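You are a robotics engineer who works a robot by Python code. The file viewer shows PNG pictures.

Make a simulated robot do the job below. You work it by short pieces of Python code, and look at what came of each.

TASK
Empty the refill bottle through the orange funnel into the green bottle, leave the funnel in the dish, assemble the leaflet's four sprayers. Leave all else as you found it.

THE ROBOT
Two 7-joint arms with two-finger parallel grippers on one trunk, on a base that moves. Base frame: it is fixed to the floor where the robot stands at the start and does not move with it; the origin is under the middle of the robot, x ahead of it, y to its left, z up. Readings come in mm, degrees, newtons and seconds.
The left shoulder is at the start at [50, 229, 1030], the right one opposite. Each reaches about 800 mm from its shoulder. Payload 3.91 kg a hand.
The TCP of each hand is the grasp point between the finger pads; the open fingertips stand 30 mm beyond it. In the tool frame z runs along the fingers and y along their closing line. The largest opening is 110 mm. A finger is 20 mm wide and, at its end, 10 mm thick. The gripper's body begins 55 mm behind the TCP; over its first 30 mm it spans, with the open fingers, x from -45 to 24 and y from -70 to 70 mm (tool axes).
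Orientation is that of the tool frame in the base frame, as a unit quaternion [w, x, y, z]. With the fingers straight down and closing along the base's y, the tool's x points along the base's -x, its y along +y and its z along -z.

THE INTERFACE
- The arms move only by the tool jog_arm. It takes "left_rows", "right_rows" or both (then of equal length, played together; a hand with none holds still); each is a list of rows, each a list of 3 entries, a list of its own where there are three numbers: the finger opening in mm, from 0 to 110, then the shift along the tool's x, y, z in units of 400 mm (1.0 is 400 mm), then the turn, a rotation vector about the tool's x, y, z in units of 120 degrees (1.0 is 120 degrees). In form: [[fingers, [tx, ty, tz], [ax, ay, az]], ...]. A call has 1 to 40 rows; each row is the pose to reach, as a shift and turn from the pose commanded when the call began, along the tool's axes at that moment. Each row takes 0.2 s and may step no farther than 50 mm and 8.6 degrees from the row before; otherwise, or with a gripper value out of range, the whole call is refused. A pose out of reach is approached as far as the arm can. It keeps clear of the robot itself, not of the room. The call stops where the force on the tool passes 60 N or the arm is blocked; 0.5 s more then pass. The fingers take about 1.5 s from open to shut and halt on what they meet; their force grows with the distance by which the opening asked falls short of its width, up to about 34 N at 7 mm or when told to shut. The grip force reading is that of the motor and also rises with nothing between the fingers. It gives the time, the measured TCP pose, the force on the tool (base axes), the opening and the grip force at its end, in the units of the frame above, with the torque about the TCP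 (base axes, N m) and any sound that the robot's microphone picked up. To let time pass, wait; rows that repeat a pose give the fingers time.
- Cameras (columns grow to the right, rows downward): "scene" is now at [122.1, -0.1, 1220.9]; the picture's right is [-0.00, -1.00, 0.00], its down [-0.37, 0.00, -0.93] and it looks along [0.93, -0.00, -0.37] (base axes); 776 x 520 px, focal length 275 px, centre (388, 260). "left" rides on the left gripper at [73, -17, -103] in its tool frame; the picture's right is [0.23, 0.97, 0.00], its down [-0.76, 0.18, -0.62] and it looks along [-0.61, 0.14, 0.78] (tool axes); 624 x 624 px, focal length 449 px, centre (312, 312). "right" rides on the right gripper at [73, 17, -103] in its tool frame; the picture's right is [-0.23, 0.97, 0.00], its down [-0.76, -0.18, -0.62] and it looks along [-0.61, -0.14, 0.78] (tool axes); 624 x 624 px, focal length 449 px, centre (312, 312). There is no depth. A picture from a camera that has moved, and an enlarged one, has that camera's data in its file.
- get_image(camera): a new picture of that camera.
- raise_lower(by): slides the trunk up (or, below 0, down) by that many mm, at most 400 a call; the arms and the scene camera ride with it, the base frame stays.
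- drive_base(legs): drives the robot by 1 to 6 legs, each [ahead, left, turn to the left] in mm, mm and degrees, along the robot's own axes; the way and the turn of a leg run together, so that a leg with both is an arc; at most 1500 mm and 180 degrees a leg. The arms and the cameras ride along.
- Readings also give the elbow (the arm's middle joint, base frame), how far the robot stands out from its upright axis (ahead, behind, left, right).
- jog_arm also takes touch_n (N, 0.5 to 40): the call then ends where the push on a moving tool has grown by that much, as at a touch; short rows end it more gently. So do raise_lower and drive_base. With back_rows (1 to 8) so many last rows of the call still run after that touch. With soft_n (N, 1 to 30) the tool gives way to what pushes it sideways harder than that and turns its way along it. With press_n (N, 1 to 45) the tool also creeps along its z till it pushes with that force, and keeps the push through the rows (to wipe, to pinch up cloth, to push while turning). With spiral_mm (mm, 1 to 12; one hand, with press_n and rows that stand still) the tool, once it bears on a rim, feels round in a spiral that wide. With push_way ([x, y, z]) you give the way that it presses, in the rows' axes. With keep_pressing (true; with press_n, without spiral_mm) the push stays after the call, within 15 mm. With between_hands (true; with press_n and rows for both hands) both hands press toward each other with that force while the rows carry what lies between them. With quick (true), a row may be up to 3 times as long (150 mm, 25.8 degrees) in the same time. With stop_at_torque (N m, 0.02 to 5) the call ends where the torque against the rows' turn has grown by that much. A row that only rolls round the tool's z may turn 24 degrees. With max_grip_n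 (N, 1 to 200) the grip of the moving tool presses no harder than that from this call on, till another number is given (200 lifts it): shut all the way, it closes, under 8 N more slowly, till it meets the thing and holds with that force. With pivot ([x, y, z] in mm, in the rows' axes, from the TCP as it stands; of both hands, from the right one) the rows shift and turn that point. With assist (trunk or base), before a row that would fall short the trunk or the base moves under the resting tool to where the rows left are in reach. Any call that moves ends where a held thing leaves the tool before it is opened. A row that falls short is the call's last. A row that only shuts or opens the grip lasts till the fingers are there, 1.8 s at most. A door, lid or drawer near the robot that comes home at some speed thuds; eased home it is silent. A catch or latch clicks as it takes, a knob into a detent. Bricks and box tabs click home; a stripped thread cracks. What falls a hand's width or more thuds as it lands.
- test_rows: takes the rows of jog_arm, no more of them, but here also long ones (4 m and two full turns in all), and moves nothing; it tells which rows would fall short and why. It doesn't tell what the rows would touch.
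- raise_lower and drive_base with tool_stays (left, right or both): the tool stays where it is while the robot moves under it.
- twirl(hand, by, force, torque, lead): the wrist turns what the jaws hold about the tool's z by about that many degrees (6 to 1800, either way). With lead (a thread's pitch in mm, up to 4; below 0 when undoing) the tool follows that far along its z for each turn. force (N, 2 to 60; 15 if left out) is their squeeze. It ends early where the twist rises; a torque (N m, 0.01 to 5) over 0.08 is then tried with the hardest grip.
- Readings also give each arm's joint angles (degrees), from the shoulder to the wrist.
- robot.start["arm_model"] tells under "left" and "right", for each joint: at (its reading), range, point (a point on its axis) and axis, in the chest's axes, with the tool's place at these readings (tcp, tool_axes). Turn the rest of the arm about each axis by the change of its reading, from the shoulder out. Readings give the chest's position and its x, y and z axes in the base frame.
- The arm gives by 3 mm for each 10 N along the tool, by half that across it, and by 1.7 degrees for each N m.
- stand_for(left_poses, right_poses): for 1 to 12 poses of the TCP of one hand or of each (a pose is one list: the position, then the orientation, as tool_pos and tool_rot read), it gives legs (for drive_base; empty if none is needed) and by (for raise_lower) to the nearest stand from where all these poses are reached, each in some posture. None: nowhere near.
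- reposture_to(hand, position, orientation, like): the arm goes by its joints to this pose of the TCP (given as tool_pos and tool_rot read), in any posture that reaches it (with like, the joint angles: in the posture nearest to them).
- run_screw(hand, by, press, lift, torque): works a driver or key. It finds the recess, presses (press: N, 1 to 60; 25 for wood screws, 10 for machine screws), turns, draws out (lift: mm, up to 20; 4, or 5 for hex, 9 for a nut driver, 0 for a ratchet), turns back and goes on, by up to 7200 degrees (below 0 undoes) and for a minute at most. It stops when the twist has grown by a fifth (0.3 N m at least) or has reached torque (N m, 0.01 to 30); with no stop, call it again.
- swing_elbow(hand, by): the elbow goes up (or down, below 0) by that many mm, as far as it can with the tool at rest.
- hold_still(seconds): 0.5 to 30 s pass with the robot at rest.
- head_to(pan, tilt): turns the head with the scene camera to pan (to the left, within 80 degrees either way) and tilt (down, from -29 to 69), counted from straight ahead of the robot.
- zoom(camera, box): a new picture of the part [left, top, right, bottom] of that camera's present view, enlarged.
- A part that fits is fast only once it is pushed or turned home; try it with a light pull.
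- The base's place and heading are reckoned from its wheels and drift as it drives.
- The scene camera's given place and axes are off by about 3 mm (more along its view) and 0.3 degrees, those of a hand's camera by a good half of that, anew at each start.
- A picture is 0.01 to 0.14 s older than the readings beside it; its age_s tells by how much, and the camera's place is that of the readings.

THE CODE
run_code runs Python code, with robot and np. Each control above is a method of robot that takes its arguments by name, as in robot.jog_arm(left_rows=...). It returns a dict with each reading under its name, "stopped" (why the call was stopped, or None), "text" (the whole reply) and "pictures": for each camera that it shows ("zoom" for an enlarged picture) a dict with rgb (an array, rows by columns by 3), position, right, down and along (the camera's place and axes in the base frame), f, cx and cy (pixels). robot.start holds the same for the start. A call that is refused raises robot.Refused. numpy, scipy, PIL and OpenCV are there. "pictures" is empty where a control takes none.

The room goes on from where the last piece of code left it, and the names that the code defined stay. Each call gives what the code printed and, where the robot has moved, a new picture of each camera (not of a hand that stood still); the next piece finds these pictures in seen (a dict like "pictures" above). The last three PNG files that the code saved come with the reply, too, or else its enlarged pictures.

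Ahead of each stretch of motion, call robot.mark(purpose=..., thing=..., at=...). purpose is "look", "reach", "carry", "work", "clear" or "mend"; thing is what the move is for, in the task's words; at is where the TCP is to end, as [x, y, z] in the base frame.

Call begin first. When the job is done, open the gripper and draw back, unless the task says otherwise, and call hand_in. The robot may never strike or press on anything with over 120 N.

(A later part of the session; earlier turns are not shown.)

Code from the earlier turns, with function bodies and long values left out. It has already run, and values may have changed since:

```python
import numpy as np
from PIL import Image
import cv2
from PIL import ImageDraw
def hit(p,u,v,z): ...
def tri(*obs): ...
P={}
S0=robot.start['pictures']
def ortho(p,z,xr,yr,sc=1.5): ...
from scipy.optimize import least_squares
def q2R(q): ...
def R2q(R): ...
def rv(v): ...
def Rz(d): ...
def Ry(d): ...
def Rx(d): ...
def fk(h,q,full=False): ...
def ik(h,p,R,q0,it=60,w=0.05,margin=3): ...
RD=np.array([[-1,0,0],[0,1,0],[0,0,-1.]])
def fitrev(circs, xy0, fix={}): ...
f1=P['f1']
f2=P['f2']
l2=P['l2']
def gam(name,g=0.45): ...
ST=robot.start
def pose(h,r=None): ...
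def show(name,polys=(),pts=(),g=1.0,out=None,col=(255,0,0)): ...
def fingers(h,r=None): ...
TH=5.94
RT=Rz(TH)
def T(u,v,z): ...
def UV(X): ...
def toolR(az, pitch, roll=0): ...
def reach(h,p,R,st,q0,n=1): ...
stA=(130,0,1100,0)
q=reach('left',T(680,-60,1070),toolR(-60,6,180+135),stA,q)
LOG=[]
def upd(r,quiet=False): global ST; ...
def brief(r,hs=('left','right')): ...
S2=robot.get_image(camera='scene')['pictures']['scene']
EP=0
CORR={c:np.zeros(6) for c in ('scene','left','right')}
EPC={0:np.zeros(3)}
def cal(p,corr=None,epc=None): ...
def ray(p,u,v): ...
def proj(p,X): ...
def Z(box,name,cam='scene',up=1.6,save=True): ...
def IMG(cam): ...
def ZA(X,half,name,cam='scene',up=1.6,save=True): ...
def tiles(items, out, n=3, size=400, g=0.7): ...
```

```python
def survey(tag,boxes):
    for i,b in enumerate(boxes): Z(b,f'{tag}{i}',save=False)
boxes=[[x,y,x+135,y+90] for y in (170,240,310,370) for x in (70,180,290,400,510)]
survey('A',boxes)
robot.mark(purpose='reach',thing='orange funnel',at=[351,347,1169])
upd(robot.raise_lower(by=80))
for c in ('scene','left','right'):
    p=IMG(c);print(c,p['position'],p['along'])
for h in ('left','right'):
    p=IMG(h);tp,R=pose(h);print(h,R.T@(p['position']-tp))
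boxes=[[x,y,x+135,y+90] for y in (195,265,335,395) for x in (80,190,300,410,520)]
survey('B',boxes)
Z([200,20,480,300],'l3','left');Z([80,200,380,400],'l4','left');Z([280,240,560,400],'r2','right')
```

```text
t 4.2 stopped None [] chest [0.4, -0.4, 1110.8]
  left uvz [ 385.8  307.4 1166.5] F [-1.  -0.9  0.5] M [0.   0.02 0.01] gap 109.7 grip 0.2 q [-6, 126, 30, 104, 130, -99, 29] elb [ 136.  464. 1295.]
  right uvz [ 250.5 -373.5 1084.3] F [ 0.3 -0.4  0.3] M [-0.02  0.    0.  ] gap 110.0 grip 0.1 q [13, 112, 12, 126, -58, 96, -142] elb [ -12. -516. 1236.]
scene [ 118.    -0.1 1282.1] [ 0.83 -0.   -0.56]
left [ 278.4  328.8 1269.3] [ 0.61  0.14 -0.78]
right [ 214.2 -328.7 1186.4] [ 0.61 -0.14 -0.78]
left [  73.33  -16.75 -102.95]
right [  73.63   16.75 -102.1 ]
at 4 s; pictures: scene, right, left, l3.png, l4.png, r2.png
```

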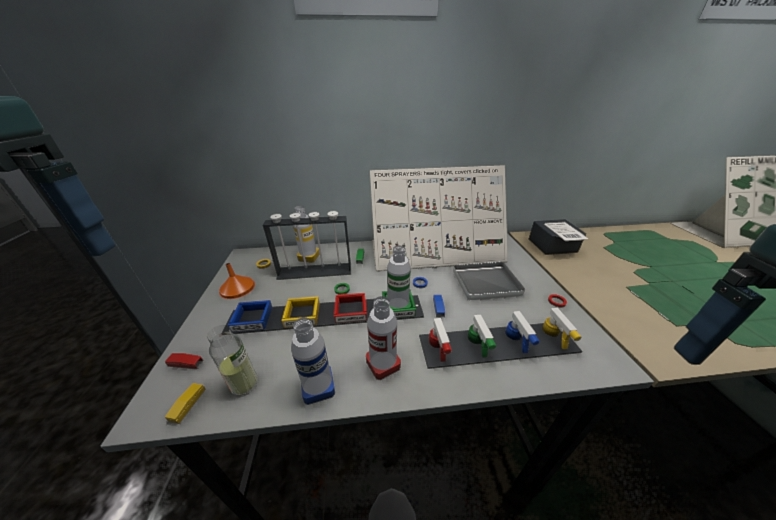

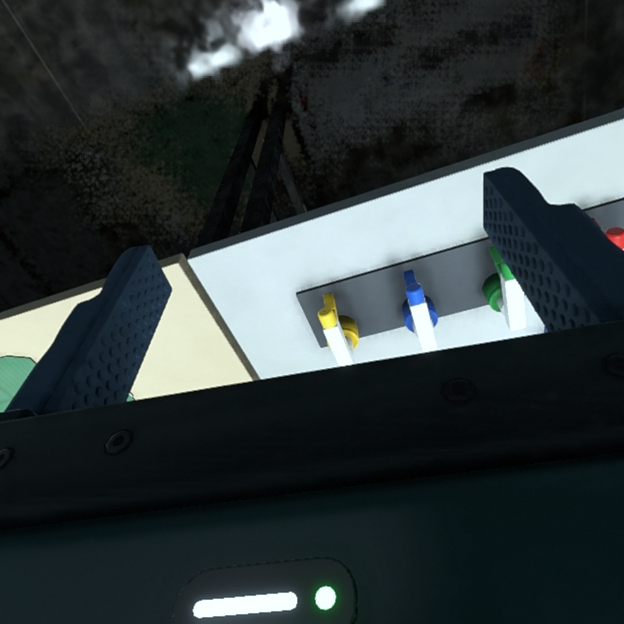

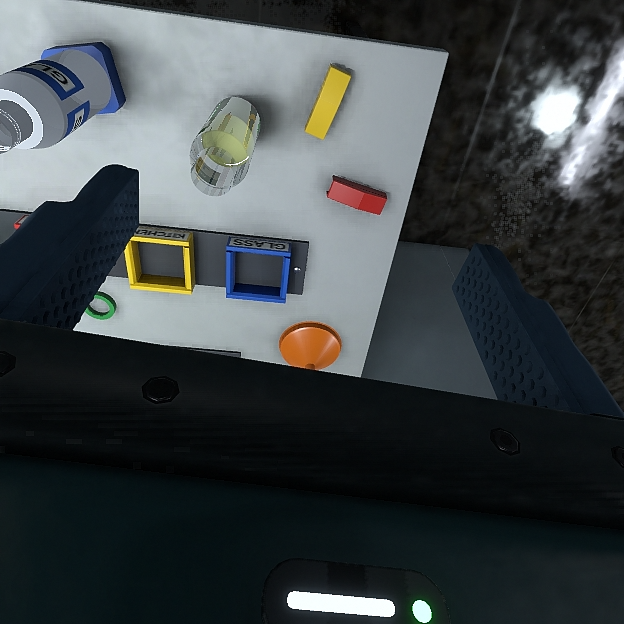

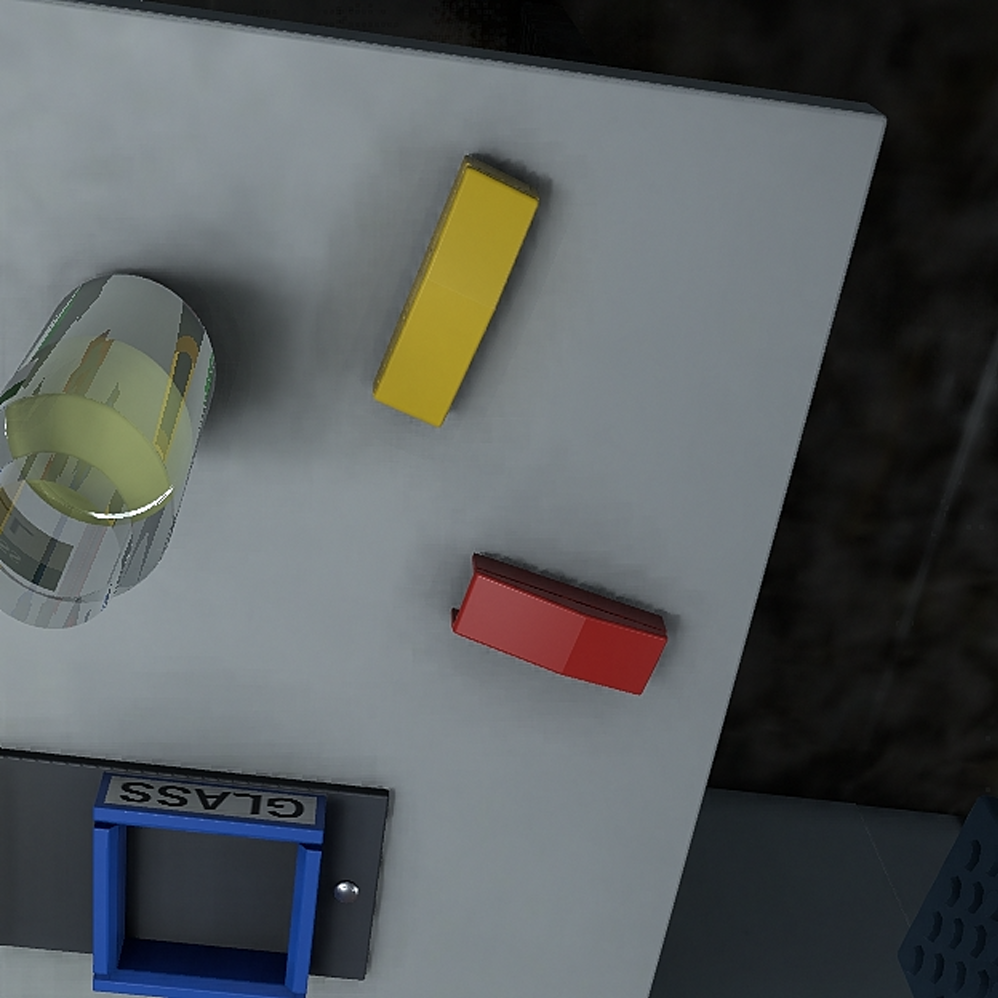

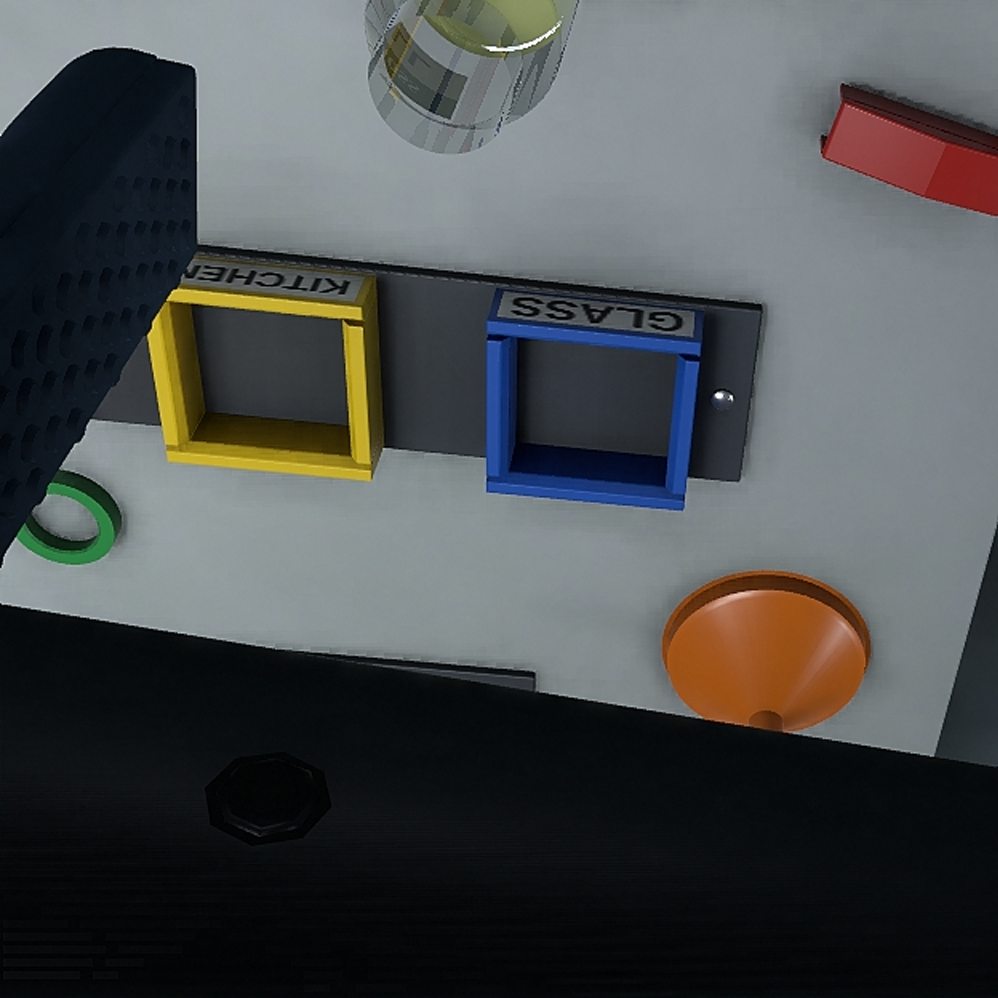

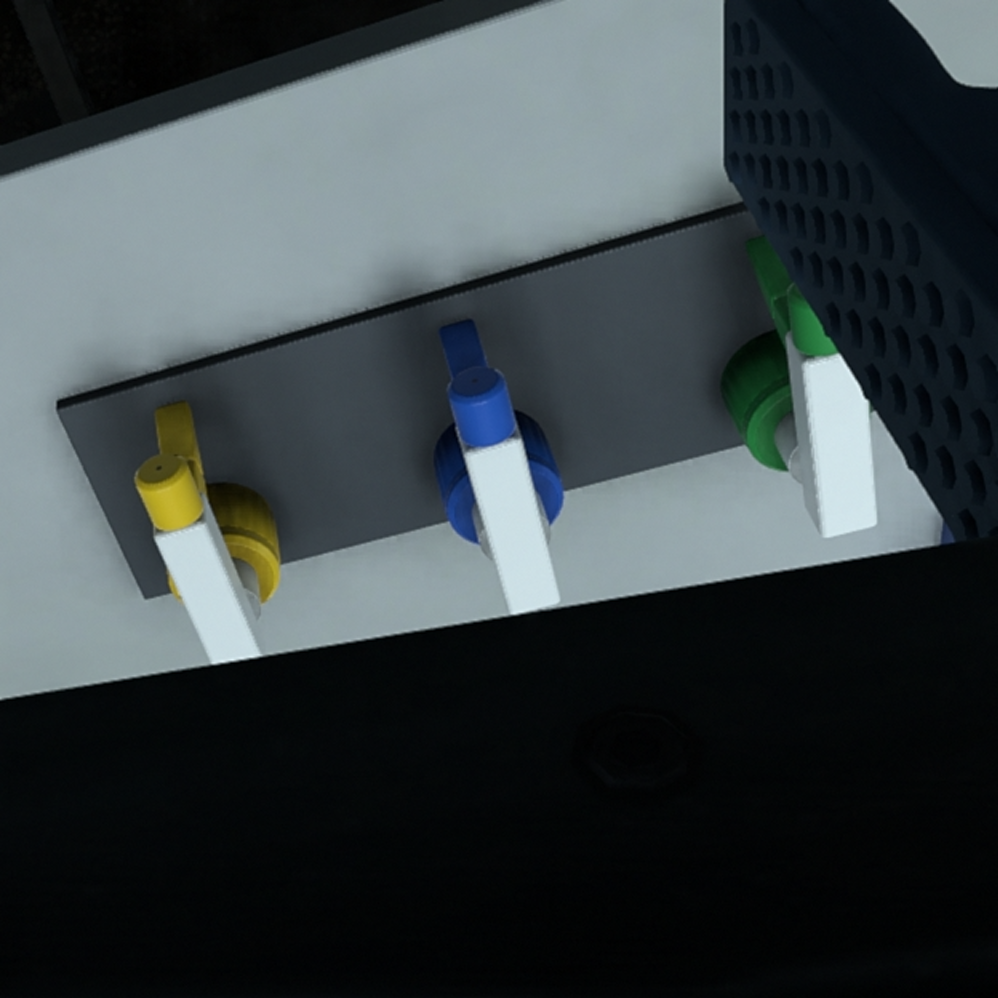

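```python
OBS=[]   # (picname,ptname,u,v,sigma_mm)
def ob(pt,*l,s=0.3):
    for nm,u,v in l: OBS.append((nm,pt,u,v,s))
ob('rc1',('sc',341,398),('l1',485,662),('f2',370,585),('l3',474,554))
ob('rc2',('sc',392,346),('l1',460,725),('f2',412,524),('l3',453,610))
ob('yc1',('sc',141,783),('l1',479,218),('l3',467,155),s=0.5)
ob('yc2',('sc',297,489),('l1',447,526),('l3',440,426),s=0.5)
ob('sbBL',('sa',346,482),('l2',777,632),('l4',683,510),('f1',675,792))
ob('sbBR',('sa',654,459),('l2',523,609),('l4',488,491),('f1',1184,756))
ob('syBL',('sa',824,447),('l2',373,596),('l4',371,479))
ob('syBR',('sa',1119,425),('l2',109,573),('l4',168,461))
ob('srBL',('sb',210,471));ob('srBR',('sb',455,452))
ob('plFL',('sa',134,793),('l2',879,379),('l4',762,309),('f2',529,303))
ob('plFR',('sb',949,648));ob('plBR',('sb',892,479));ob('plBL',('l2',848,589),('l4',739,481))
ob('matFR',('sh',1199,531),('r1',50,527),('t1',316,377),('r2',57,408))
ob('matFL',('sh',92,649));ob('matBL',('sh',22,409));ob('matBR',('r2',145,599))
ob('nozB',('sh',863,455),('r1',536,525),('r2',475,380))
ob('nozY',('sh',1160,426),('t1',287,252),('r2',158,468))
ob('tFL',('g1',43,264),('l1',969,177),('l3',887,118),s=0.6)
ob('tFR',('t1',973,628),('t2',561,514),s=0.6)
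ob('tBL',('f1',450,17),s=1.0)
ob('rackFL',('sr',301,760),('sa',738,277),('l4',535,677));ob('rackFR',('sr',1004,713),('sb',346,313))
ZG={'tbl':['rc1','rc2','yc1','tFL','tFR','tBL'],'sock':['sbBL','sbBR','syBL','syBR','srBL','srBR'],'plate':['plFL','plFR','plBR','plBL'],'mat':['matFR','matFL','matBL','matBR'],'rack':['rackFL','rackFR'],'noz':['nozB','nozY']}
# finger corners in the tool frame
FOBS=[('k1',591,130,[10,-54.85,30]),('k1',594,507,[-10,-54.85,30]),('k2',303,116,[10,54.85,30]),('k2',142,420,[-10,54.85,30]),
      ('k3',351,142,[10,55,30]),('k3',353,522,[-10,55,30]),('t2',612,275,[-10,-55,30])]
MOUNT={'left':np.array([73,-17,-103.]),'right':np.array([73,17,-103.])}
MB={}
for h in MOUNT:
    p=S0[h];tp,R=pose(h,robot.start);MB[h]=R.T@np.array([p['right'],p['down'],p['along']]).T
def toolpic(p):
    q=dict(p);h=p['cam'];q.update(position=MOUNT[h],right=MB[h][:,0],down=MB[h][:,1],along=MB[h][:,2],ep=0);return q
def best(tag,X):
    bst=None
    for n,p in P.items():
        if n.startswith(tag) and n[len(tag):].isdigit():
            u,v=proj(p,X);H,W=p['rgb'].shape[:2];m=min(u,v,W-u,H-v)
            if bst is None or m>bst[0]: bst=(m,n)
    return bst[1] if bst[0]>30 else None
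def track(X,ref,uv,new,half=7,srch=12):
    pr=P[ref];pn=P[new];Xr=hit(pr,uv[0],uv[1],X[2]);c=proj(pn,Xr)
    cc=cal(pn);sc=pn['f']/((Xr-cc['position'])@cc['along']);hp=int(half*sc);sp=int(srch*sc)
    dst=np.array([[-hp,-hp],[hp,-hp],[hp,hp],[-hp,hp]],float)
    src=np.array([proj(pr,hit(pn,*(c+d),X[2])) for d in dst])-0.5
    H=cv2.getPerspectiveTransform((dst+hp).astype(np.float32),src.astype(np.float32))
    tp=cv2.warpPerspective(pr['rgb'],H,(2*hp+1,2*hp+1),flags=cv2.INTER_LINEAR|cv2.WARP_INVERSE_MAP,borderMode=cv2.BORDER_REPLICATE)
    ci=np.round(c-0.5).astype(int);n=hp+sp
    big=cv2.getRectSubPix(pn['rgb'],(2*n+1,2*n+1),(float(ci[0]),float(ci[1])))
    m=cv2.matchTemplate(big,tp,cv2.TM_CCOEFF_NORMED);_,mx,_,loc=cv2.minMaxLoc(m)
    return ci+np.array(loc)-sp+0.5,mx
PT={}
def ba(verbose=True):
    names=sorted({o[1] for o in OBS});grp={n:g for g,l in ZG.items() for n in l}
    gs=list(ZG);eps=[e for e in EPC if e>0]
    vid=lambda p:(p['cam'],)+tuple(p['position']);vs=sorted({vid(P[o[0]]) for o in OBS})
    for n in names:
        if n not in PT:
            oo=[(P[o[0]],o[2],o[3]) for o in OBS if o[1]==n]
            PT[n]=tri(*oo)[0] if len({p['cam'] for p,_,_ in oo})>1 else hit(*oo[0],{'tbl':782,'sock':811,'plate':786,'mat':785,'rack':785}.get(grp.get(n),800))
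    cams=['scene','left','right']
    x0=np.r_[np.concatenate([CORR[c] for c in cams]),np.concatenate([PT[n] for n in names]),[np.mean([PT[n][2] for n in ZG[g] if n in PT]) for g in gs],np.array([EPC[e] for e in eps]).ravel(),np.zeros(3*len(vs))]
    i1=18+3*len(names);i2=i1+len(gs);i3=i2+3*len(eps)
    sig=np.r_[2.5,2.5,5,.3,.3,.3,[1.7,1.7,2.5,.17,.17,.17]*2]
    pics=sorted({o[0] for o in OBS});ni={n:i for i,n in enumerate(names)}
    def res(x):
        co={c:x[6*i:6*i+6] for i,c in enumerate(cams)};ec={0:np.zeros(3)};ec.update({e:x[i2+3*i:i2+3*i+3] for i,e in enumerate(eps)})
        pts=x[18:i1].reshape(-1,3);dv=x[i3:].reshape(-1,3);cp={}
        for n in pics:
            c=cal(P[n],co,ec);c['position']=c['position']+dv[vs.index(vid(P[n]))];cp[n]=c
        out=[]
        for nm,pt,u,v,s in OBS:
            c=cp[nm];X=pts[ni[pt]]-c['position'];w=X@c['along']
            out+=[(X@c['right']-(u-c['cx'])*w/c['f'])/s,(X@c['down']-(v-c['cy'])*w/c['f'])/s]
        for nm,u,v,Xt in FOBS:
            c=cal(toolpic(P[nm]),co,ec);X=np.array(Xt)-c['position'];w=X@c['along']
            out+=[(X@c['right']-(u-c['cx'])*w/c['f'])/.4,(X@c['down']-(v-c['cy'])*w/c['f'])/.4]
        for n in names:
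            if n in grp: out.append((pts[ni[n],2]-x[i1+gs.index(grp[n])])/0.3)
        return np.r_[out,x[:18]/sig,x[i3:]/0.5]
    s=least_squares(res,x0,loss='soft_l1',f_scale=2,max_nfev=25)
    x=s.x
    for i,c in enumerate(cams): CORR[c]=x[6*i:6*i+6].copy()
    for i,e in enumerate(eps): EPC[e]=x[i2+3*i:i2+3*i+3].copy()
    for n in names: PT[n]=x[18+3*ni[n]:21+3*ni[n]].copy()
    cov=np.sqrt(np.diag(np.linalg.pinv(s.jac.T@s.jac)))
    if verbose:
        for i,c in enumerate(cams): print(c,CORR[c],'+-',cov[6*i:6*i+6])
        print({g:(float(x[i1+i].round(1)),float(cov[i1+i].round(1))) for i,g in enumerate(gs)},EPC)
        r=s.fun[:2*len(OBS)].reshape(-1,2);print('rms',np.sqrt((r**2).mean()).round(2),[(o[0],o[1],rr.round(1)) for o,rr in zip(OBS,r) if np.abs(rr).max()>2.5])
        print('fingers',s.fun[2*len(OBS):2*len(OBS)+2*len(FOBS)].round(1))
ba()
def autotrack(tag,names=None,thr=0.85,srch=6):
    for n in names or list(PT):
        refs=[o for o in OBS if o[1]==n and P[o[0]]['cam']=='scene']
        new=best(tag,PT[n])
        if not refs or new is None: continue
        pn=P[new];cp=cal(pn)['position']
        o=refs[0]
        uv,mx=track(PT[n],o[0],o[2:4],new,half=5,srch=srch)
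        print(n,new,uv,round(mx,2),(uv-proj(pn,PT[n])).round(0),end=' | ')
        if mx>thr: OBS.append((new,n,uv[0],uv[1],0.5))
autotrack('A');print();autotrack('B');print();ba()
for n in PT: print(n,UV(PT[n]))
```

```text
scene [-0.46 -0.35  3.27 -0.19 -0.23  0.23] +- [1.37 1.12 0.77 0.12 0.09 0.06]
left [ 0.94  1.69  2.1  -0.04 -0.08 -0.  ] +- [0.46 0.43 0.5  0.14 0.14 0.09]
right [-0.67  0.83  0.64 -0.11  0.01  0.09] +- [0.52 0.49 0.64 0.15 0.15 0.12]
{'tbl': (778.6, 1.5), 'sock': (808.1, 1.5), 'plate': (783.5, 1.6), 'mat': (784.3, 1.4), 'rack': (780.7, 1.9), 'noz': (834.7, 1.2)} {0: array([0., 0., 0.])}
rms 0.59 [('sa', 'plFL', array([-3.1, -0.3])), ('f2', 'plFL', array([0.5, 2.5]))]
fingers [ 0.1 -0.4  0.2  0.9  0.2 -0.9 -0.2  0.6  0.1 -0.4 -0.4 -0.1  0.1  0.5]
matBL A8 [196.5 638.5] 0.99 [-0.  1.] | matFL A13 [283.5 291.5] 0.99 [-1.  1.] | matFR A14 [808.5 145.5] 0.99 [-2.  2.] | nozB A9 [357.5 684.5] 0.96 [-2. -0.] | nozY A9 [777.5 648.5] 0.98 [-2.  1.] | plBR A8 [180.5 289.5] 1.0 [-1.  0.] | plFL A6 [267.5 633.5] 0.94 [5. 0.] | plFR A8 [243.5 473.5] 0.99 [-0.  1.] | rackFL A6 [826.5 152.5] 0.99 [0. 1.] | rackFR A7 [540.5 105.5] 0.99 [-1.  0.] | rc1 A10 [1015.5  307.5] 0.99 [-1. -0.] | rc2 A10 [1084.5  234.5] 0.99 [1. 1.] | sbBL A6 [442.5 343.5] 0.99 [-1.  1.] | sbBR A6 [754.5 321.5] 1.0 [1. 0.] | srBL A7 [383.5 278.5] 0.98 [-1.  1.] | srBR A7 [674.5 256.5] 1.0 [-0.  0.] | syBL A6 [926.5 309.5] 0.99 [-1.  0.] | syBR A7 [215.5 288.5] 1.0 [-1.  1.] | tBL A1 [420.5 542.5] 0.98 [ 1. -1.] | yc1 A15 [799.5 264.5] 0.99 [-1.  0.] | yc2 A10 [965.5 428.5] 1.0 [-0. -0.] | 
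matBL B7 [1096.5  642.5] 0.99 [0. 0.] | matFL B13 [163.5 301.5] 0.99 [0. 1.] | matFR B14 [572.5 154.5] 0.99 [-1.  2.] | nozB B9 [146.5 722.5] 0.93 [-1.  1.] | nozY B9 [537.5 682.5] 0.95 [ 2. -1.] | plBR B7 [1084.5  279.5] 0.99 [-0.  0.] | plFL B6 [292.5 635.5] 0.89 [ 3. -1.] | plFR B8 [129.5 470.5] 0.99 [-0. -1.] | rackFL B6 [795.5 131.5] 0.99 [-0.  1.] | rackFR B2 [469.5 725.5] 0.99 [-1. -0.] | rc1 B10 [1075.5  314.5] 0.99 [-2.  1.] | rc2 B11 [123.5 240.5] 0.99 [-0.  2.] | sbBL B6 [447.5 347.5] 0.99 [-2.  1.] | sbBR B6 [738.5 324.5] 0.99 [0. 0.] | srBL B7 [326.5 277.5] 0.91 [-0. -1.] | srBR B7 [598.5 257.5] 1.0 [0. 1.] | syBL B6 [899.5 312.5] 0.99 [-1.  0.] | syBR B7 [168.5 290.5] 0.99 [-1.  1.] | tBL B1 [399.5 501.5] 0.98 [ 0. -2.] | tFL B15 [190.5 474.5] 0.99 [0. 4.] | yc1 B15 [908.5 268.5] 0.99 [-2.  2.] | yc2 B10 [1043.5  444.5] 0.99 [0. 1.] | 
scene [-0.32 -0.04  3.36 -0.16 -0.24  0.24] +- [1.12 0.99 0.69 0.11 0.07 0.06]
left [ 0.89  1.63  2.11 -0.07 -0.06 -0.01] +- [0.43 0.42 0.5  0.13 0.13 0.09]
right [-0.7   0.86  0.62 -0.1   0.02  0.09] +- [0.52 0.48 0.63 0.15 0.15 0.12]
{'tbl': (778.4, 1.3), 'sock': (808.1, 1.4), 'plate': (783.0, 1.5), 'mat': (784.0, 1.3), 'rack': (780.6, 1.7), 'noz': (834.5, 1.1)} {0: array([0., 0., 0.])}
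rms 0.52 [('f2', 'plFL', array([1.5, 2.6]))]
fingers [ 0.1 -0.5  0.2  0.9  0.2 -0.9 -0.2  0.6  0.  -0.4 -0.5 -0.1  0.1  0.5]
matBL [ 537.92 -124.67  783.97]
matBR [ 541.15 -463.48  783.97]
matFL [ 452.   -125.16  783.97]
matFR [ 454.86 -463.73  783.98]
nozB [ 448.79 -339.82  834.47]
nozY [ 449.47 -429.97  834.47]
plBL [669.59 330.48 783.02]
plBR [ 673.35 -148.27  783.  ]
plFL [590.23 329.93 782.99]
plFR [ 595.31 -148.51  782.99]
rackFL [792.09 251.84 780.56]
rackFR [794.01  33.02 780.55]
rc1 [503.19 346.69 778.58]
rc2 [522.58 342.71 778.26]
sbBL [667.17 309.34 808.26]
sbBR [668.39 233.3  807.75]
srBL [668.97  69.9  808.05]
srBR [669.91  -6.36 808.07]
syBL [667.97 189.57 808.22]
syBR [669.08 113.41 808.04]
tBL [983.95 440.93 778.41]
tFL [370.2  437.68 778.33]
tFR [ 378.01 -558.87  778.43]
yc1 [393.13 327.73 778.53]
yc2 [461.25 329.44 792.64]
at 4 s; pictures: none, as the robot has not moved
```

```python
TH=6.44;RT=Rz(TH);ZT=778.4
def circ(c,r,n=60):
    a=np.linspace(0,2*np.pi,n+1);return np.asarray(c,float)+r*np.stack([np.cos(a),np.sin(a),0*a],-1)
l4=P['l4']
xy,d=fitrev([('flange',783,48,[(f1,[(349,690),(400,757),(550,792),(750,745),(880,655),(918,575),(895,525)]),(l4,[(663,640),(700,590),(770,570),(840,594),(871,645)])]),
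 ('band',793,45,[(f1,[(334,630),(380,700),(520,728),(700,692),(820,615),(874,525),(830,463)])]),
 ('junc',835,8,[(f1,[(436,380),(468,391),(510,380),(531,357)])]),
 ('tip',875,6,[(f1,[(292,119),(320,132),(360,120),(374,103),(347,92),(310,100)])])],[718,427],{('z','flange'):ZT+0.7});FUN=UV([*xy,0])[:2];print(FUN)
xy,d=fitrev([('bot',783,27,[(f2,[(705,745),(740,767),(790,771),(860,750),(910,710),(927,665)])]),
 ('liq',840,27,[(f2,[(529,505),(560,555),(620,568),(700,553),(760,515),(570,440)])]),
 ('lip',930,19,[(f2,[(280,132),(300,165),(345,174),(420,157),(480,112),(490,70),(425,44),(340,68)]),(l2,[(327,150),(350,208),(390,240),(445,252),(500,234)])])],[430,285],{('z','bot'):ZT+1.5});REF=UV([*xy,0])[:2];print(REF)
nb=P['nb'];nr=P['nr'];ng=P['ng']
NECK={}
for nm,p,lip,nbot,sh,xy0 in [
 ('blue',nb,[(342,255),(400,155),(500,104),(620,84),(720,105),(775,170),(700,285),(600,335),(500,350),(400,333)],[(455,645),(520,682),(595,692),(700,672),(800,612),(855,530)],[(331,625),(380,712),(470,755),(570,765),(720,736),(860,662),(940,570),(959,500)],[421,134]),
 ('red',nr,[(370,160),(420,82),(500,48),(582,39),(680,52),(750,90),(430,240),(500,267),(580,276)],[(388,530),(440,598),(510,628),(585,636),(680,620),(750,583),(789,520)],[(285,520),(330,612),(440,678),(585,702),(740,673),(850,595),(890,505)],[466,8]),
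 ('green',ng,[(415,178),(450,136),(510,115),(582,109),(660,117),(720,141),(747,182)],[(415,500),(450,545),(510,566),(575,572),(650,563),(710,537),(738,500)],[(335,495),(380,562),(470,600),(575,611),(690,598),(780,555),(817,495)],[630,-28])]:
    zs=ZT+145+(4 if nm=='green' else 0)
    xy,d=fitrev([('lip',zs+30,14,[(p,lip)]),('nb',zs,14,[(p,nbot)]),('sh',zs,21,[(p,sh)])],xy0,{('z','sh'):zs,('z','nb'):zs});NECK[nm]=UV([*xy,0])[:2];print(nm,NECK[nm])
for n in ('sbBL','sbBR','syBL','syBR','srBL','srBR'): print(n,UV(PT[n]))
ZA([421,134,860],100,'bb');ZA([466,8,860],100,'br');ZA([875,258,865],100,'by')
```

```text
axis [723.07 430.76] rms 0.31 {'flange': (779.1, np.float64(46.37)), 'band': (np.float64(788.2), np.float64(43.39)), 'junc': (np.float64(823.6), np.float64(7.37)), 'tip': (np.float64(862.6), np.float64(5.92))}
[766.83 346.94]
axis [432.14 285.1 ] rms 0.41 {'bot': (779.9, np.float64(23.59)), 'liq': (np.float64(842.8), np.float64(24.22)), 'lip': (np.float64(926.4), np.float64(16.47))}
[461.39 234.83]
axis [425.4  138.05] rms 0.09 {'lip': (np.float64(953.4), np.float64(13.94)), 'nb': (923.4, np.float64(14.09)), 'sh': (923.4, np.float64(21.03))}
blue [438.2   89.47]
axis [475.83  13.29] rms 0.1 {'lip': (np.float64(953.5), np.float64(13.89)), 'nb': (923.4, np.float64(14.08)), 'sh': (923.4, np.float64(20.93))}
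red [474.31 -40.17]
axis [643.82 -22.66] rms 0.14 {'lip': (np.float64(957.6), np.float64(14.09)), 'nb': (927.4, np.float64(14.09)), 'sh': (927.4, np.float64(21.0))}
green [637.21 -94.73]
sbBL [669.85 303.5  808.26]
sbBR [670.4  227.46 807.75]
syBL [669.6  183.73 808.22]
syBR [670.05 107.56 808.04]
srBL [669.56  64.06 808.05]
srBR [669.83 -12.2  808.07]
at 4 s; pictures: bb.png, br.png, by.png
```

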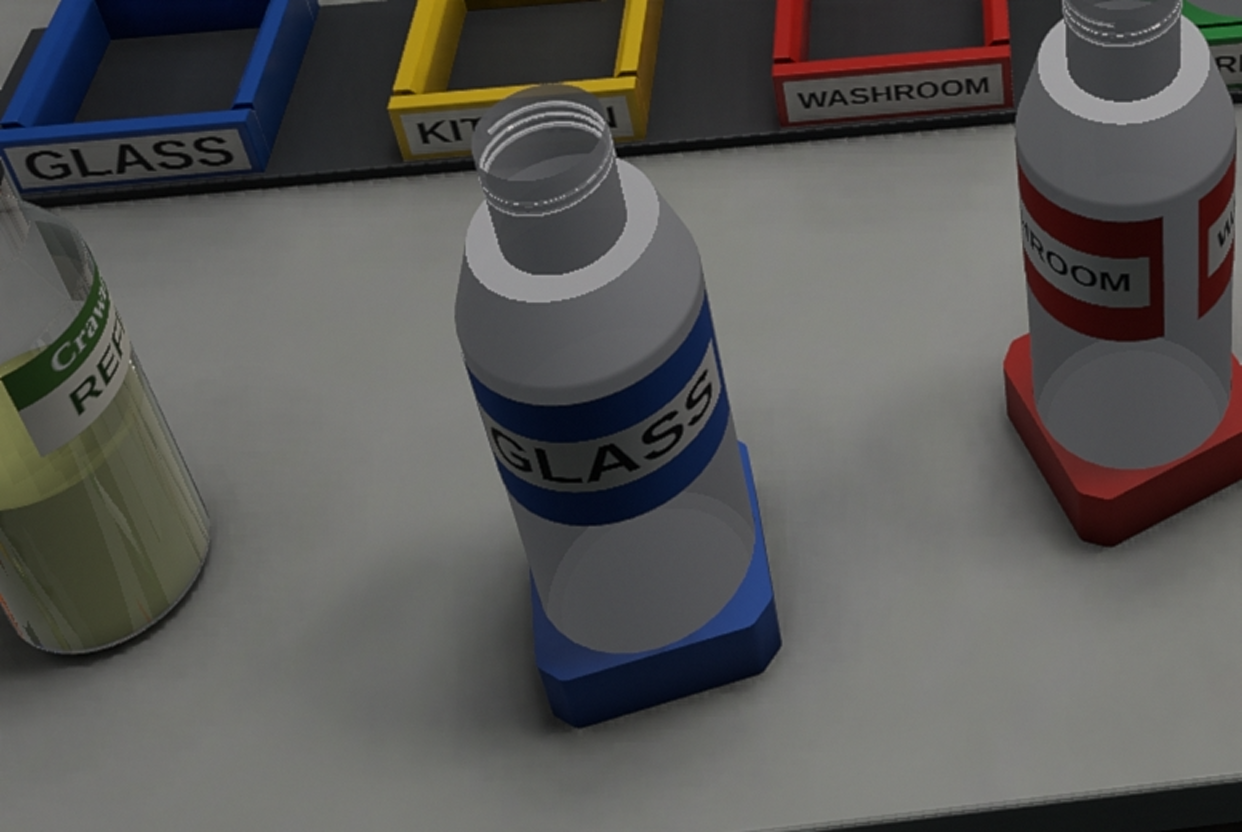

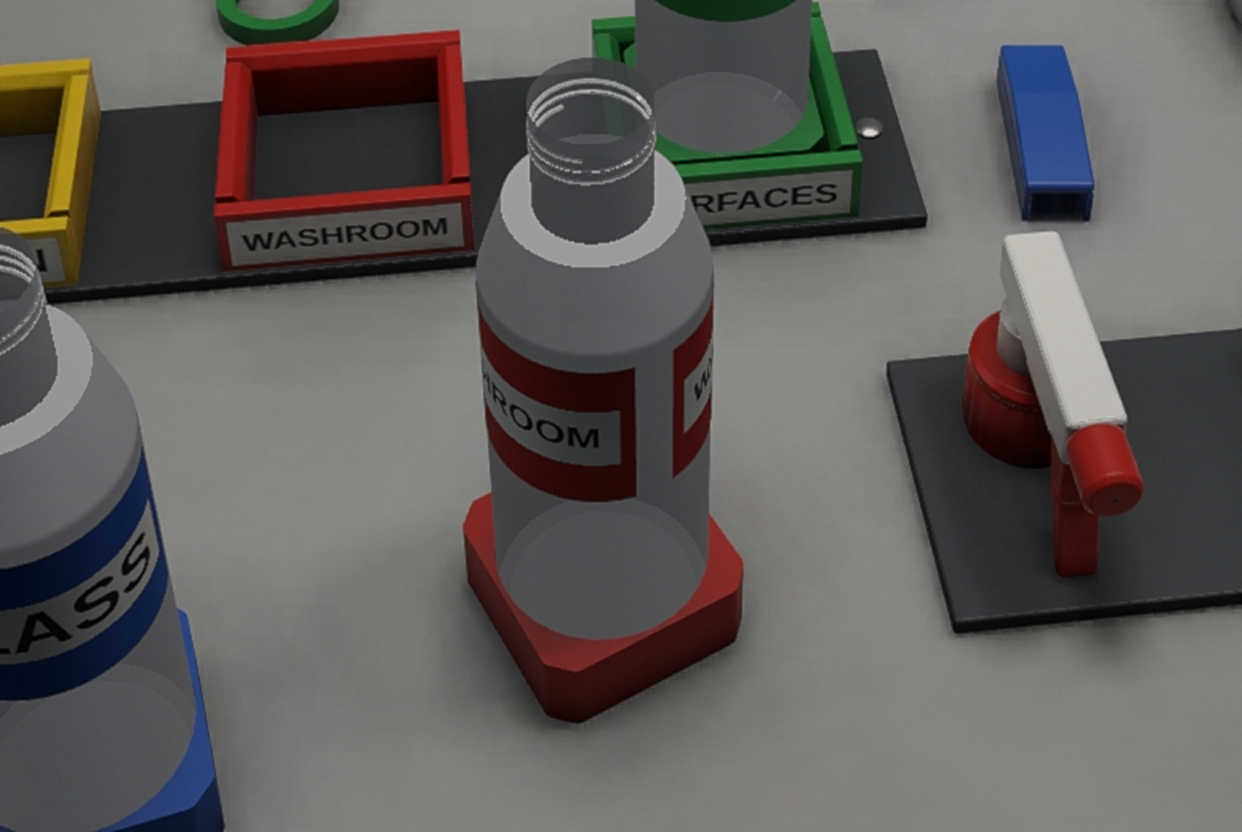

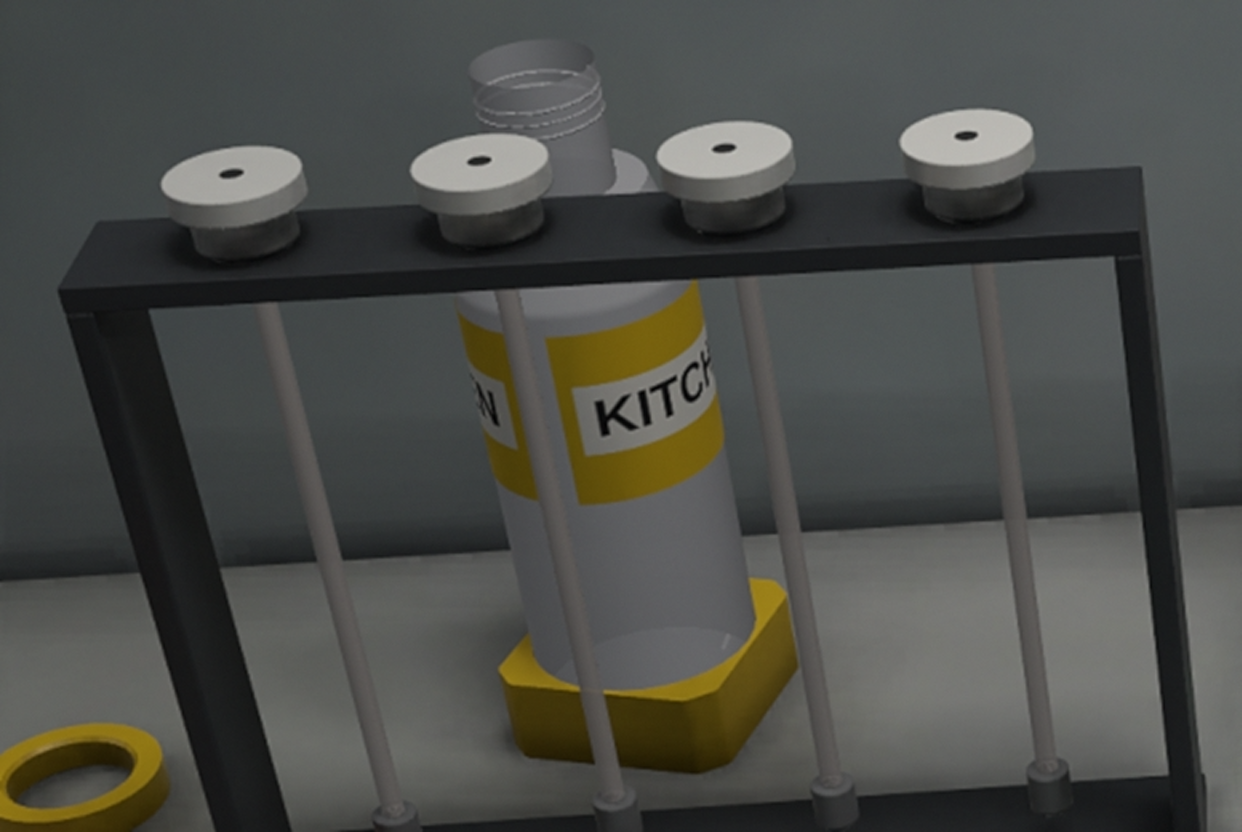

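```python
def HT(p,u,v,z): return UV(hit(P[p] if isinstance(p,str) else p,u,v,z))
def octa(a,c): return np.array([[a,-(a-c)],[a,a-c],[a-c,a],[-(a-c),a],[-a,a-c],[-a,-(a-c)],[-(a-c),-a],[a-c,-a]])
def fitfoot(nm,top,bot,x0,z0=None):
    z0=z0 or ZT
    def res(x):
        O=octa(x[3],x[4])@Rz(x[2])[:2,:2].T+x[:2];out=[]
        for pts,z in ((top,z0+x[5]),(bot,z0)):
            for u,v in pts:
                X=HT(nm,u,v,z)[:2];d=O-X;out+=list(d[np.argmin((d**2).sum(1))])
        return out
    s=least_squares(res,[*x0,30,5,20]);print(nm,s.x,np.std(s.fun).round(2));return s.x
FOOT={}
FOOT['blue']=fitfoot('bb',[(538,669),(562,682),(755,624),(773,600),(747,447)],[(554,715),(579,727),(763,672),(781,649)],[435,89,10])
FOOT['red']=fitfoot('br',[(544,663),(577,671),(738,595),(743,563),(463,528),(474,501)],[(547,714),(579,722),(735,645),(741,618),(467,582)],[470,-40,30])
FOOT['yellow']=fitfoot('by',[(498,671),(507,684),(682,701),(712,691),(786,590),(776,580)],[(524,757),(697,773),(727,763),(800,661)],[900,165,-25])
print('sock front', HT('br',216,207,808),HT('br',470,186,808),HT('bb',388,97,808),HT('br',591,20,808),HT('br',818,4,808),HT('br',861,151,808))
for nm,a,b in (('cap1',(342,166),(231,174)),('cap2',(515,159),(479,161)),('cap3',(685,151),(724,148)),('cap4',(853,144),(966,135)),('rackTFL',(216,246),(59,290)),('rackTFR',(975,208),(1141,232)),('rackTBR',(975,172),(1142,168)),('rackTBL',(247,205),(100,222))):
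    X,e=tri((P['sr'],*a),(P['by'],*b));print(nm,UV(X),e)
Z([360,155,520,275],'lf');ZA(T(720,-370,785),85,'dish');ZA(T(890,-5,790),60,'gc')
```

```text
bb [436.34  88.77  11.23  28.45   5.24  21.29] 0.24
br [472.22 -40.19  22.91  28.74   6.18  21.93] 0.37
by [904.45 164.   -18.66  27.91   4.69  22.07] 1.47
sock front [598.05  63.63 808.  ] [597.86 -12.34 808.  ] [599.38 184.76 808.  ] [669.85 -55.81 808.  ] [ 668.98 -131.92  808.  ] [ 598.71 -132.59  808.  ]
cap1 [822.76 210.47 967.24] [0.05, 0.05]
cap2 [824.7 161.  966.4] [0.04, 0.04]
cap3 [822.66 110.62 967.38] [0.04, 0.04]
cap4 [824.7   60.93 966.58] [0.08, 0.08]
rackTFL [818.54 249.11 945.2 ] [0.2, 0.2]
rackTFR [803.54  24.89 952.18] [0.39, 0.39]
rackTBR [839.35  25.74 950.21] [0.02, 0.02]
rackTBL [844.05 246.87 948.23] [0.27, 0.27]
at 4 s; pictures: lf.png, dish.png, gc.png
```

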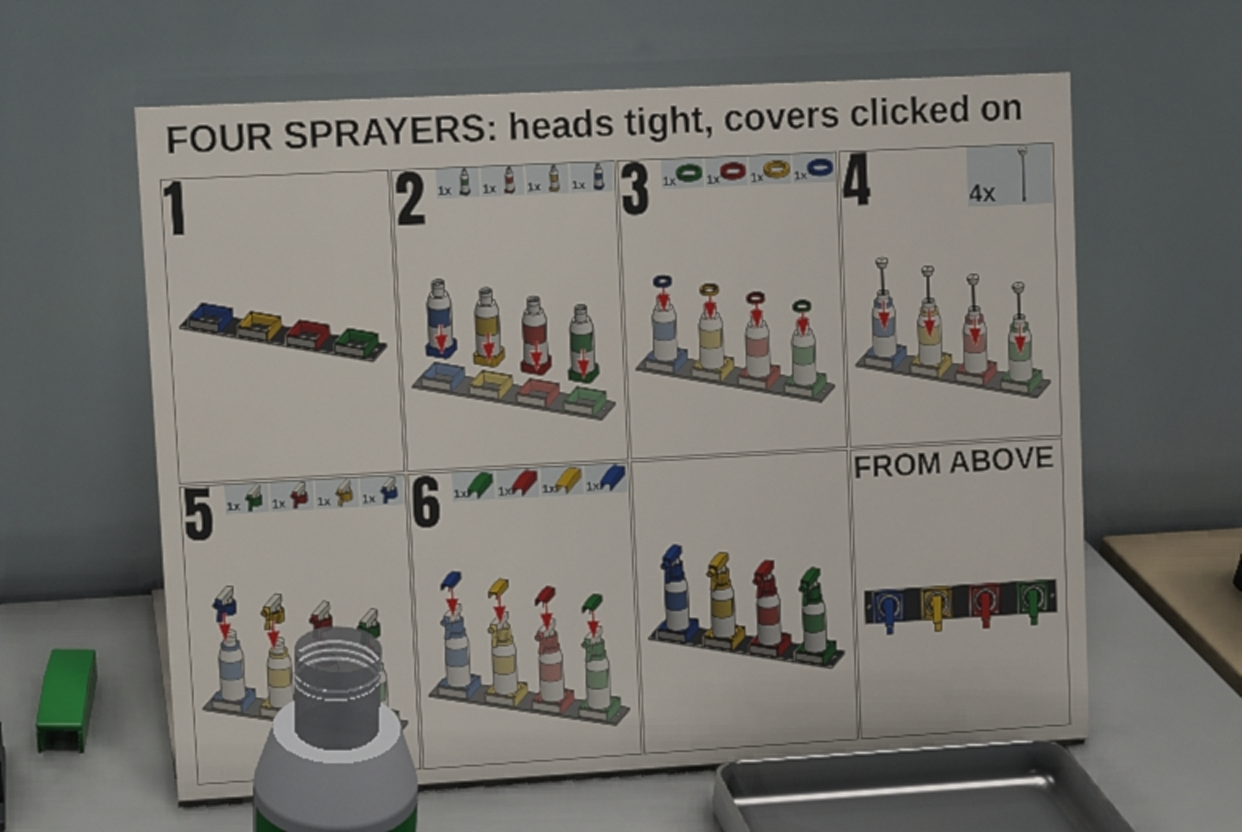

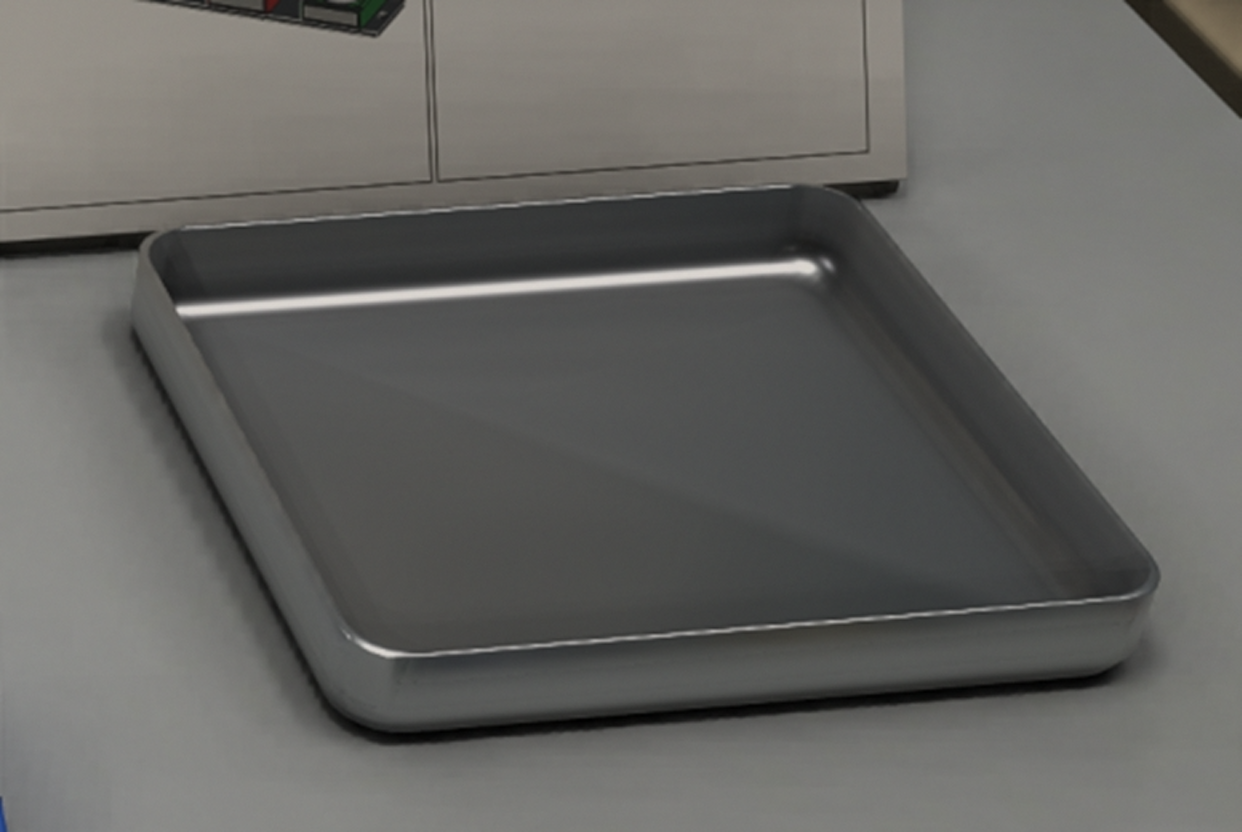

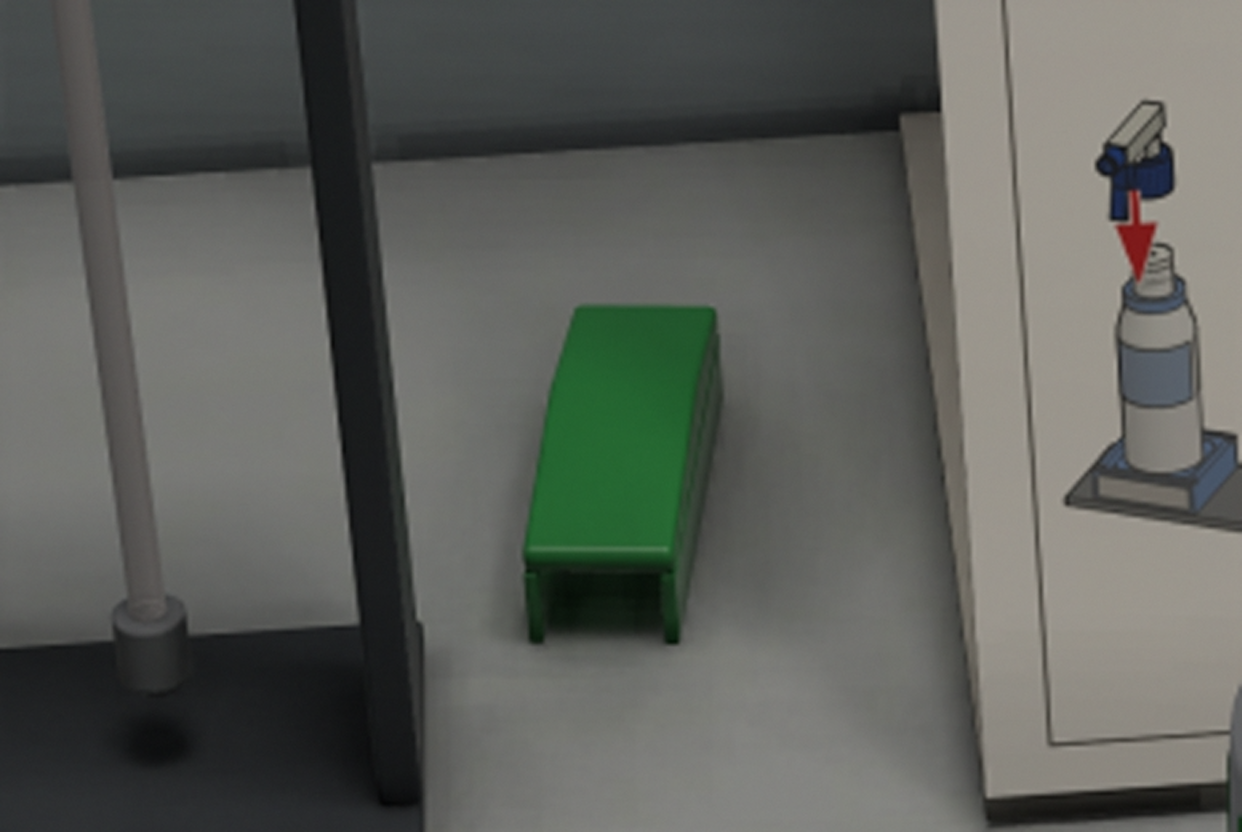

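```python
print('leaf bottom',HT('gc',988,826,ZT),HT('dish',897,197,ZT),'foot back',HT('gc',901,114,ZT+4))
X,e=tri((P['lf'],135,107),(P['t3'],583,52));print('leaf TL',UV(X),e)
X,e=tri((P['lf'],1070,72),(P['t3'],1073,37));print('leaf TR',UV(X),e)
print('green cover',HT('gc',530,642,ZT),HT('gc',679,642,ZT),HT('gc',576,306,ZT+14),HT('gc',716,308,ZT+14),HT('gc',524,550,ZT+14),HT('gc',674,550,ZT+14))
print('rack base',HT('gc',422,624,ZT+4),UV(PT['rackFR']),UV(PT['rackFL']), 'post',HT('gc',382,803,ZT+4),HT('gc',417,803,ZT+4))
for z in (ZT+16,ZT+20): print('dish rim',z,[HT('dish',u,v,z)[:2] for u,v in ((400,656),(1130,597),(185,227),(800,185),(345,632),(140,265),(1155,565),(862,203))])
print('dish bottom',HT('dish',400,735,ZT+2),HT('dish',1100,675,ZT+2))
print('red cover',[HT('l1',u,v,z) for u,v,z in ((485,662,ZT),(460,725,ZT),(705,760,ZT+14),(675,820,ZT+14),(697,732,ZT),(489,686,ZT+14),(463,751,ZT+14))])
print('yellow cover',[HT('l1',u,v,z) for u,v,z in ((479,218,ZT),(561,260,ZT),(447,526,ZT+14),(371,495,ZT+14))])
print('blue cover',[HT('br',u,v,z) for u,v,z in ((1023,220,ZT),(1091,219,ZT),(1001,46,ZT+14),(1063,46,ZT+14))])
ZA(T(520,-175,815),55,'hr');ZA(T(520,-430,815),55,'hy');ZA(T(480,375,785),40,'cr')
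```

```text
leaf bottom [797.98 -50.63 778.4 ] [ 796.59 -468.52  778.4 ] foot back [986.15 -51.21 782.4 ]
leaf TL [ 959.92  -51.97 1039.16] [0.48, 0.48]
leaf TR [ 949.76 -471.7  1041.65] [0.08, 0.08]
green cover [849.6   10.68 778.4 ] [847.05 -10.37 778.4 ] [917.17   1.75 792.4 ] [914.05 -19.1  792.4 ] [852.23  10.49 792.4 ] [849.68 -10.57 792.4 ]
rack base [850.12  25.63 782.4 ] [794.27  26.09 780.55] [794.26 244.92 780.56] post [807.68  31.1  782.4 ] [807.1   26.37 782.4 ]
dish rim 794.4 [array([ 643.63, -293.19]), array([ 643.49, -435.68]), array([ 782.55, -297.63]), array([ 781.92, -435.28]), array([ 651.34, -285.45]), array([ 770.12, -283.75]), array([ 651.76, -445.19]), array([ 773.75, -445.47])]
dish rim 798.4 [array([ 639.32, -290.89]), array([ 639.18, -432.2 ]), array([ 777.09, -295.29]), array([ 776.47, -431.8 ]), array([ 646.97, -283.21]), array([ 764.77, -281.52]), array([ 647.39, -441.64]), array([ 768.37, -441.91])]
dish bottom [ 637.41 -293.25  780.4 ] [ 637.84 -430.6   780.4 ]
red cover [array([505.96, 342.39, 778.4 ]), array([525.83, 338.22, 778.4 ]), array([521.38, 406.07, 792.4 ]), array([541.24, 402.08, 792.4 ]), array([520.12, 405.58, 778.4 ]), array([506.26, 342.93, 792.4 ]), array([526.49, 338.74, 792.4 ])]
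yellow cover [array([395.97, 324.29, 778.4 ]), array([402.62, 344.89, 778.4 ]), array([464.04, 325.73, 792.4 ]), array([458.45, 305.83, 792.4 ])]
blue cover [array([ 592.37, -184.69,  778.4 ]), array([ 590.27, -206.05,  778.4 ]), array([ 658.32, -193.08,  792.4 ]), array([ 655.85, -213.78,  792.4 ])]
at 4 s; pictures: hr.png, hy.png, cr.png
```

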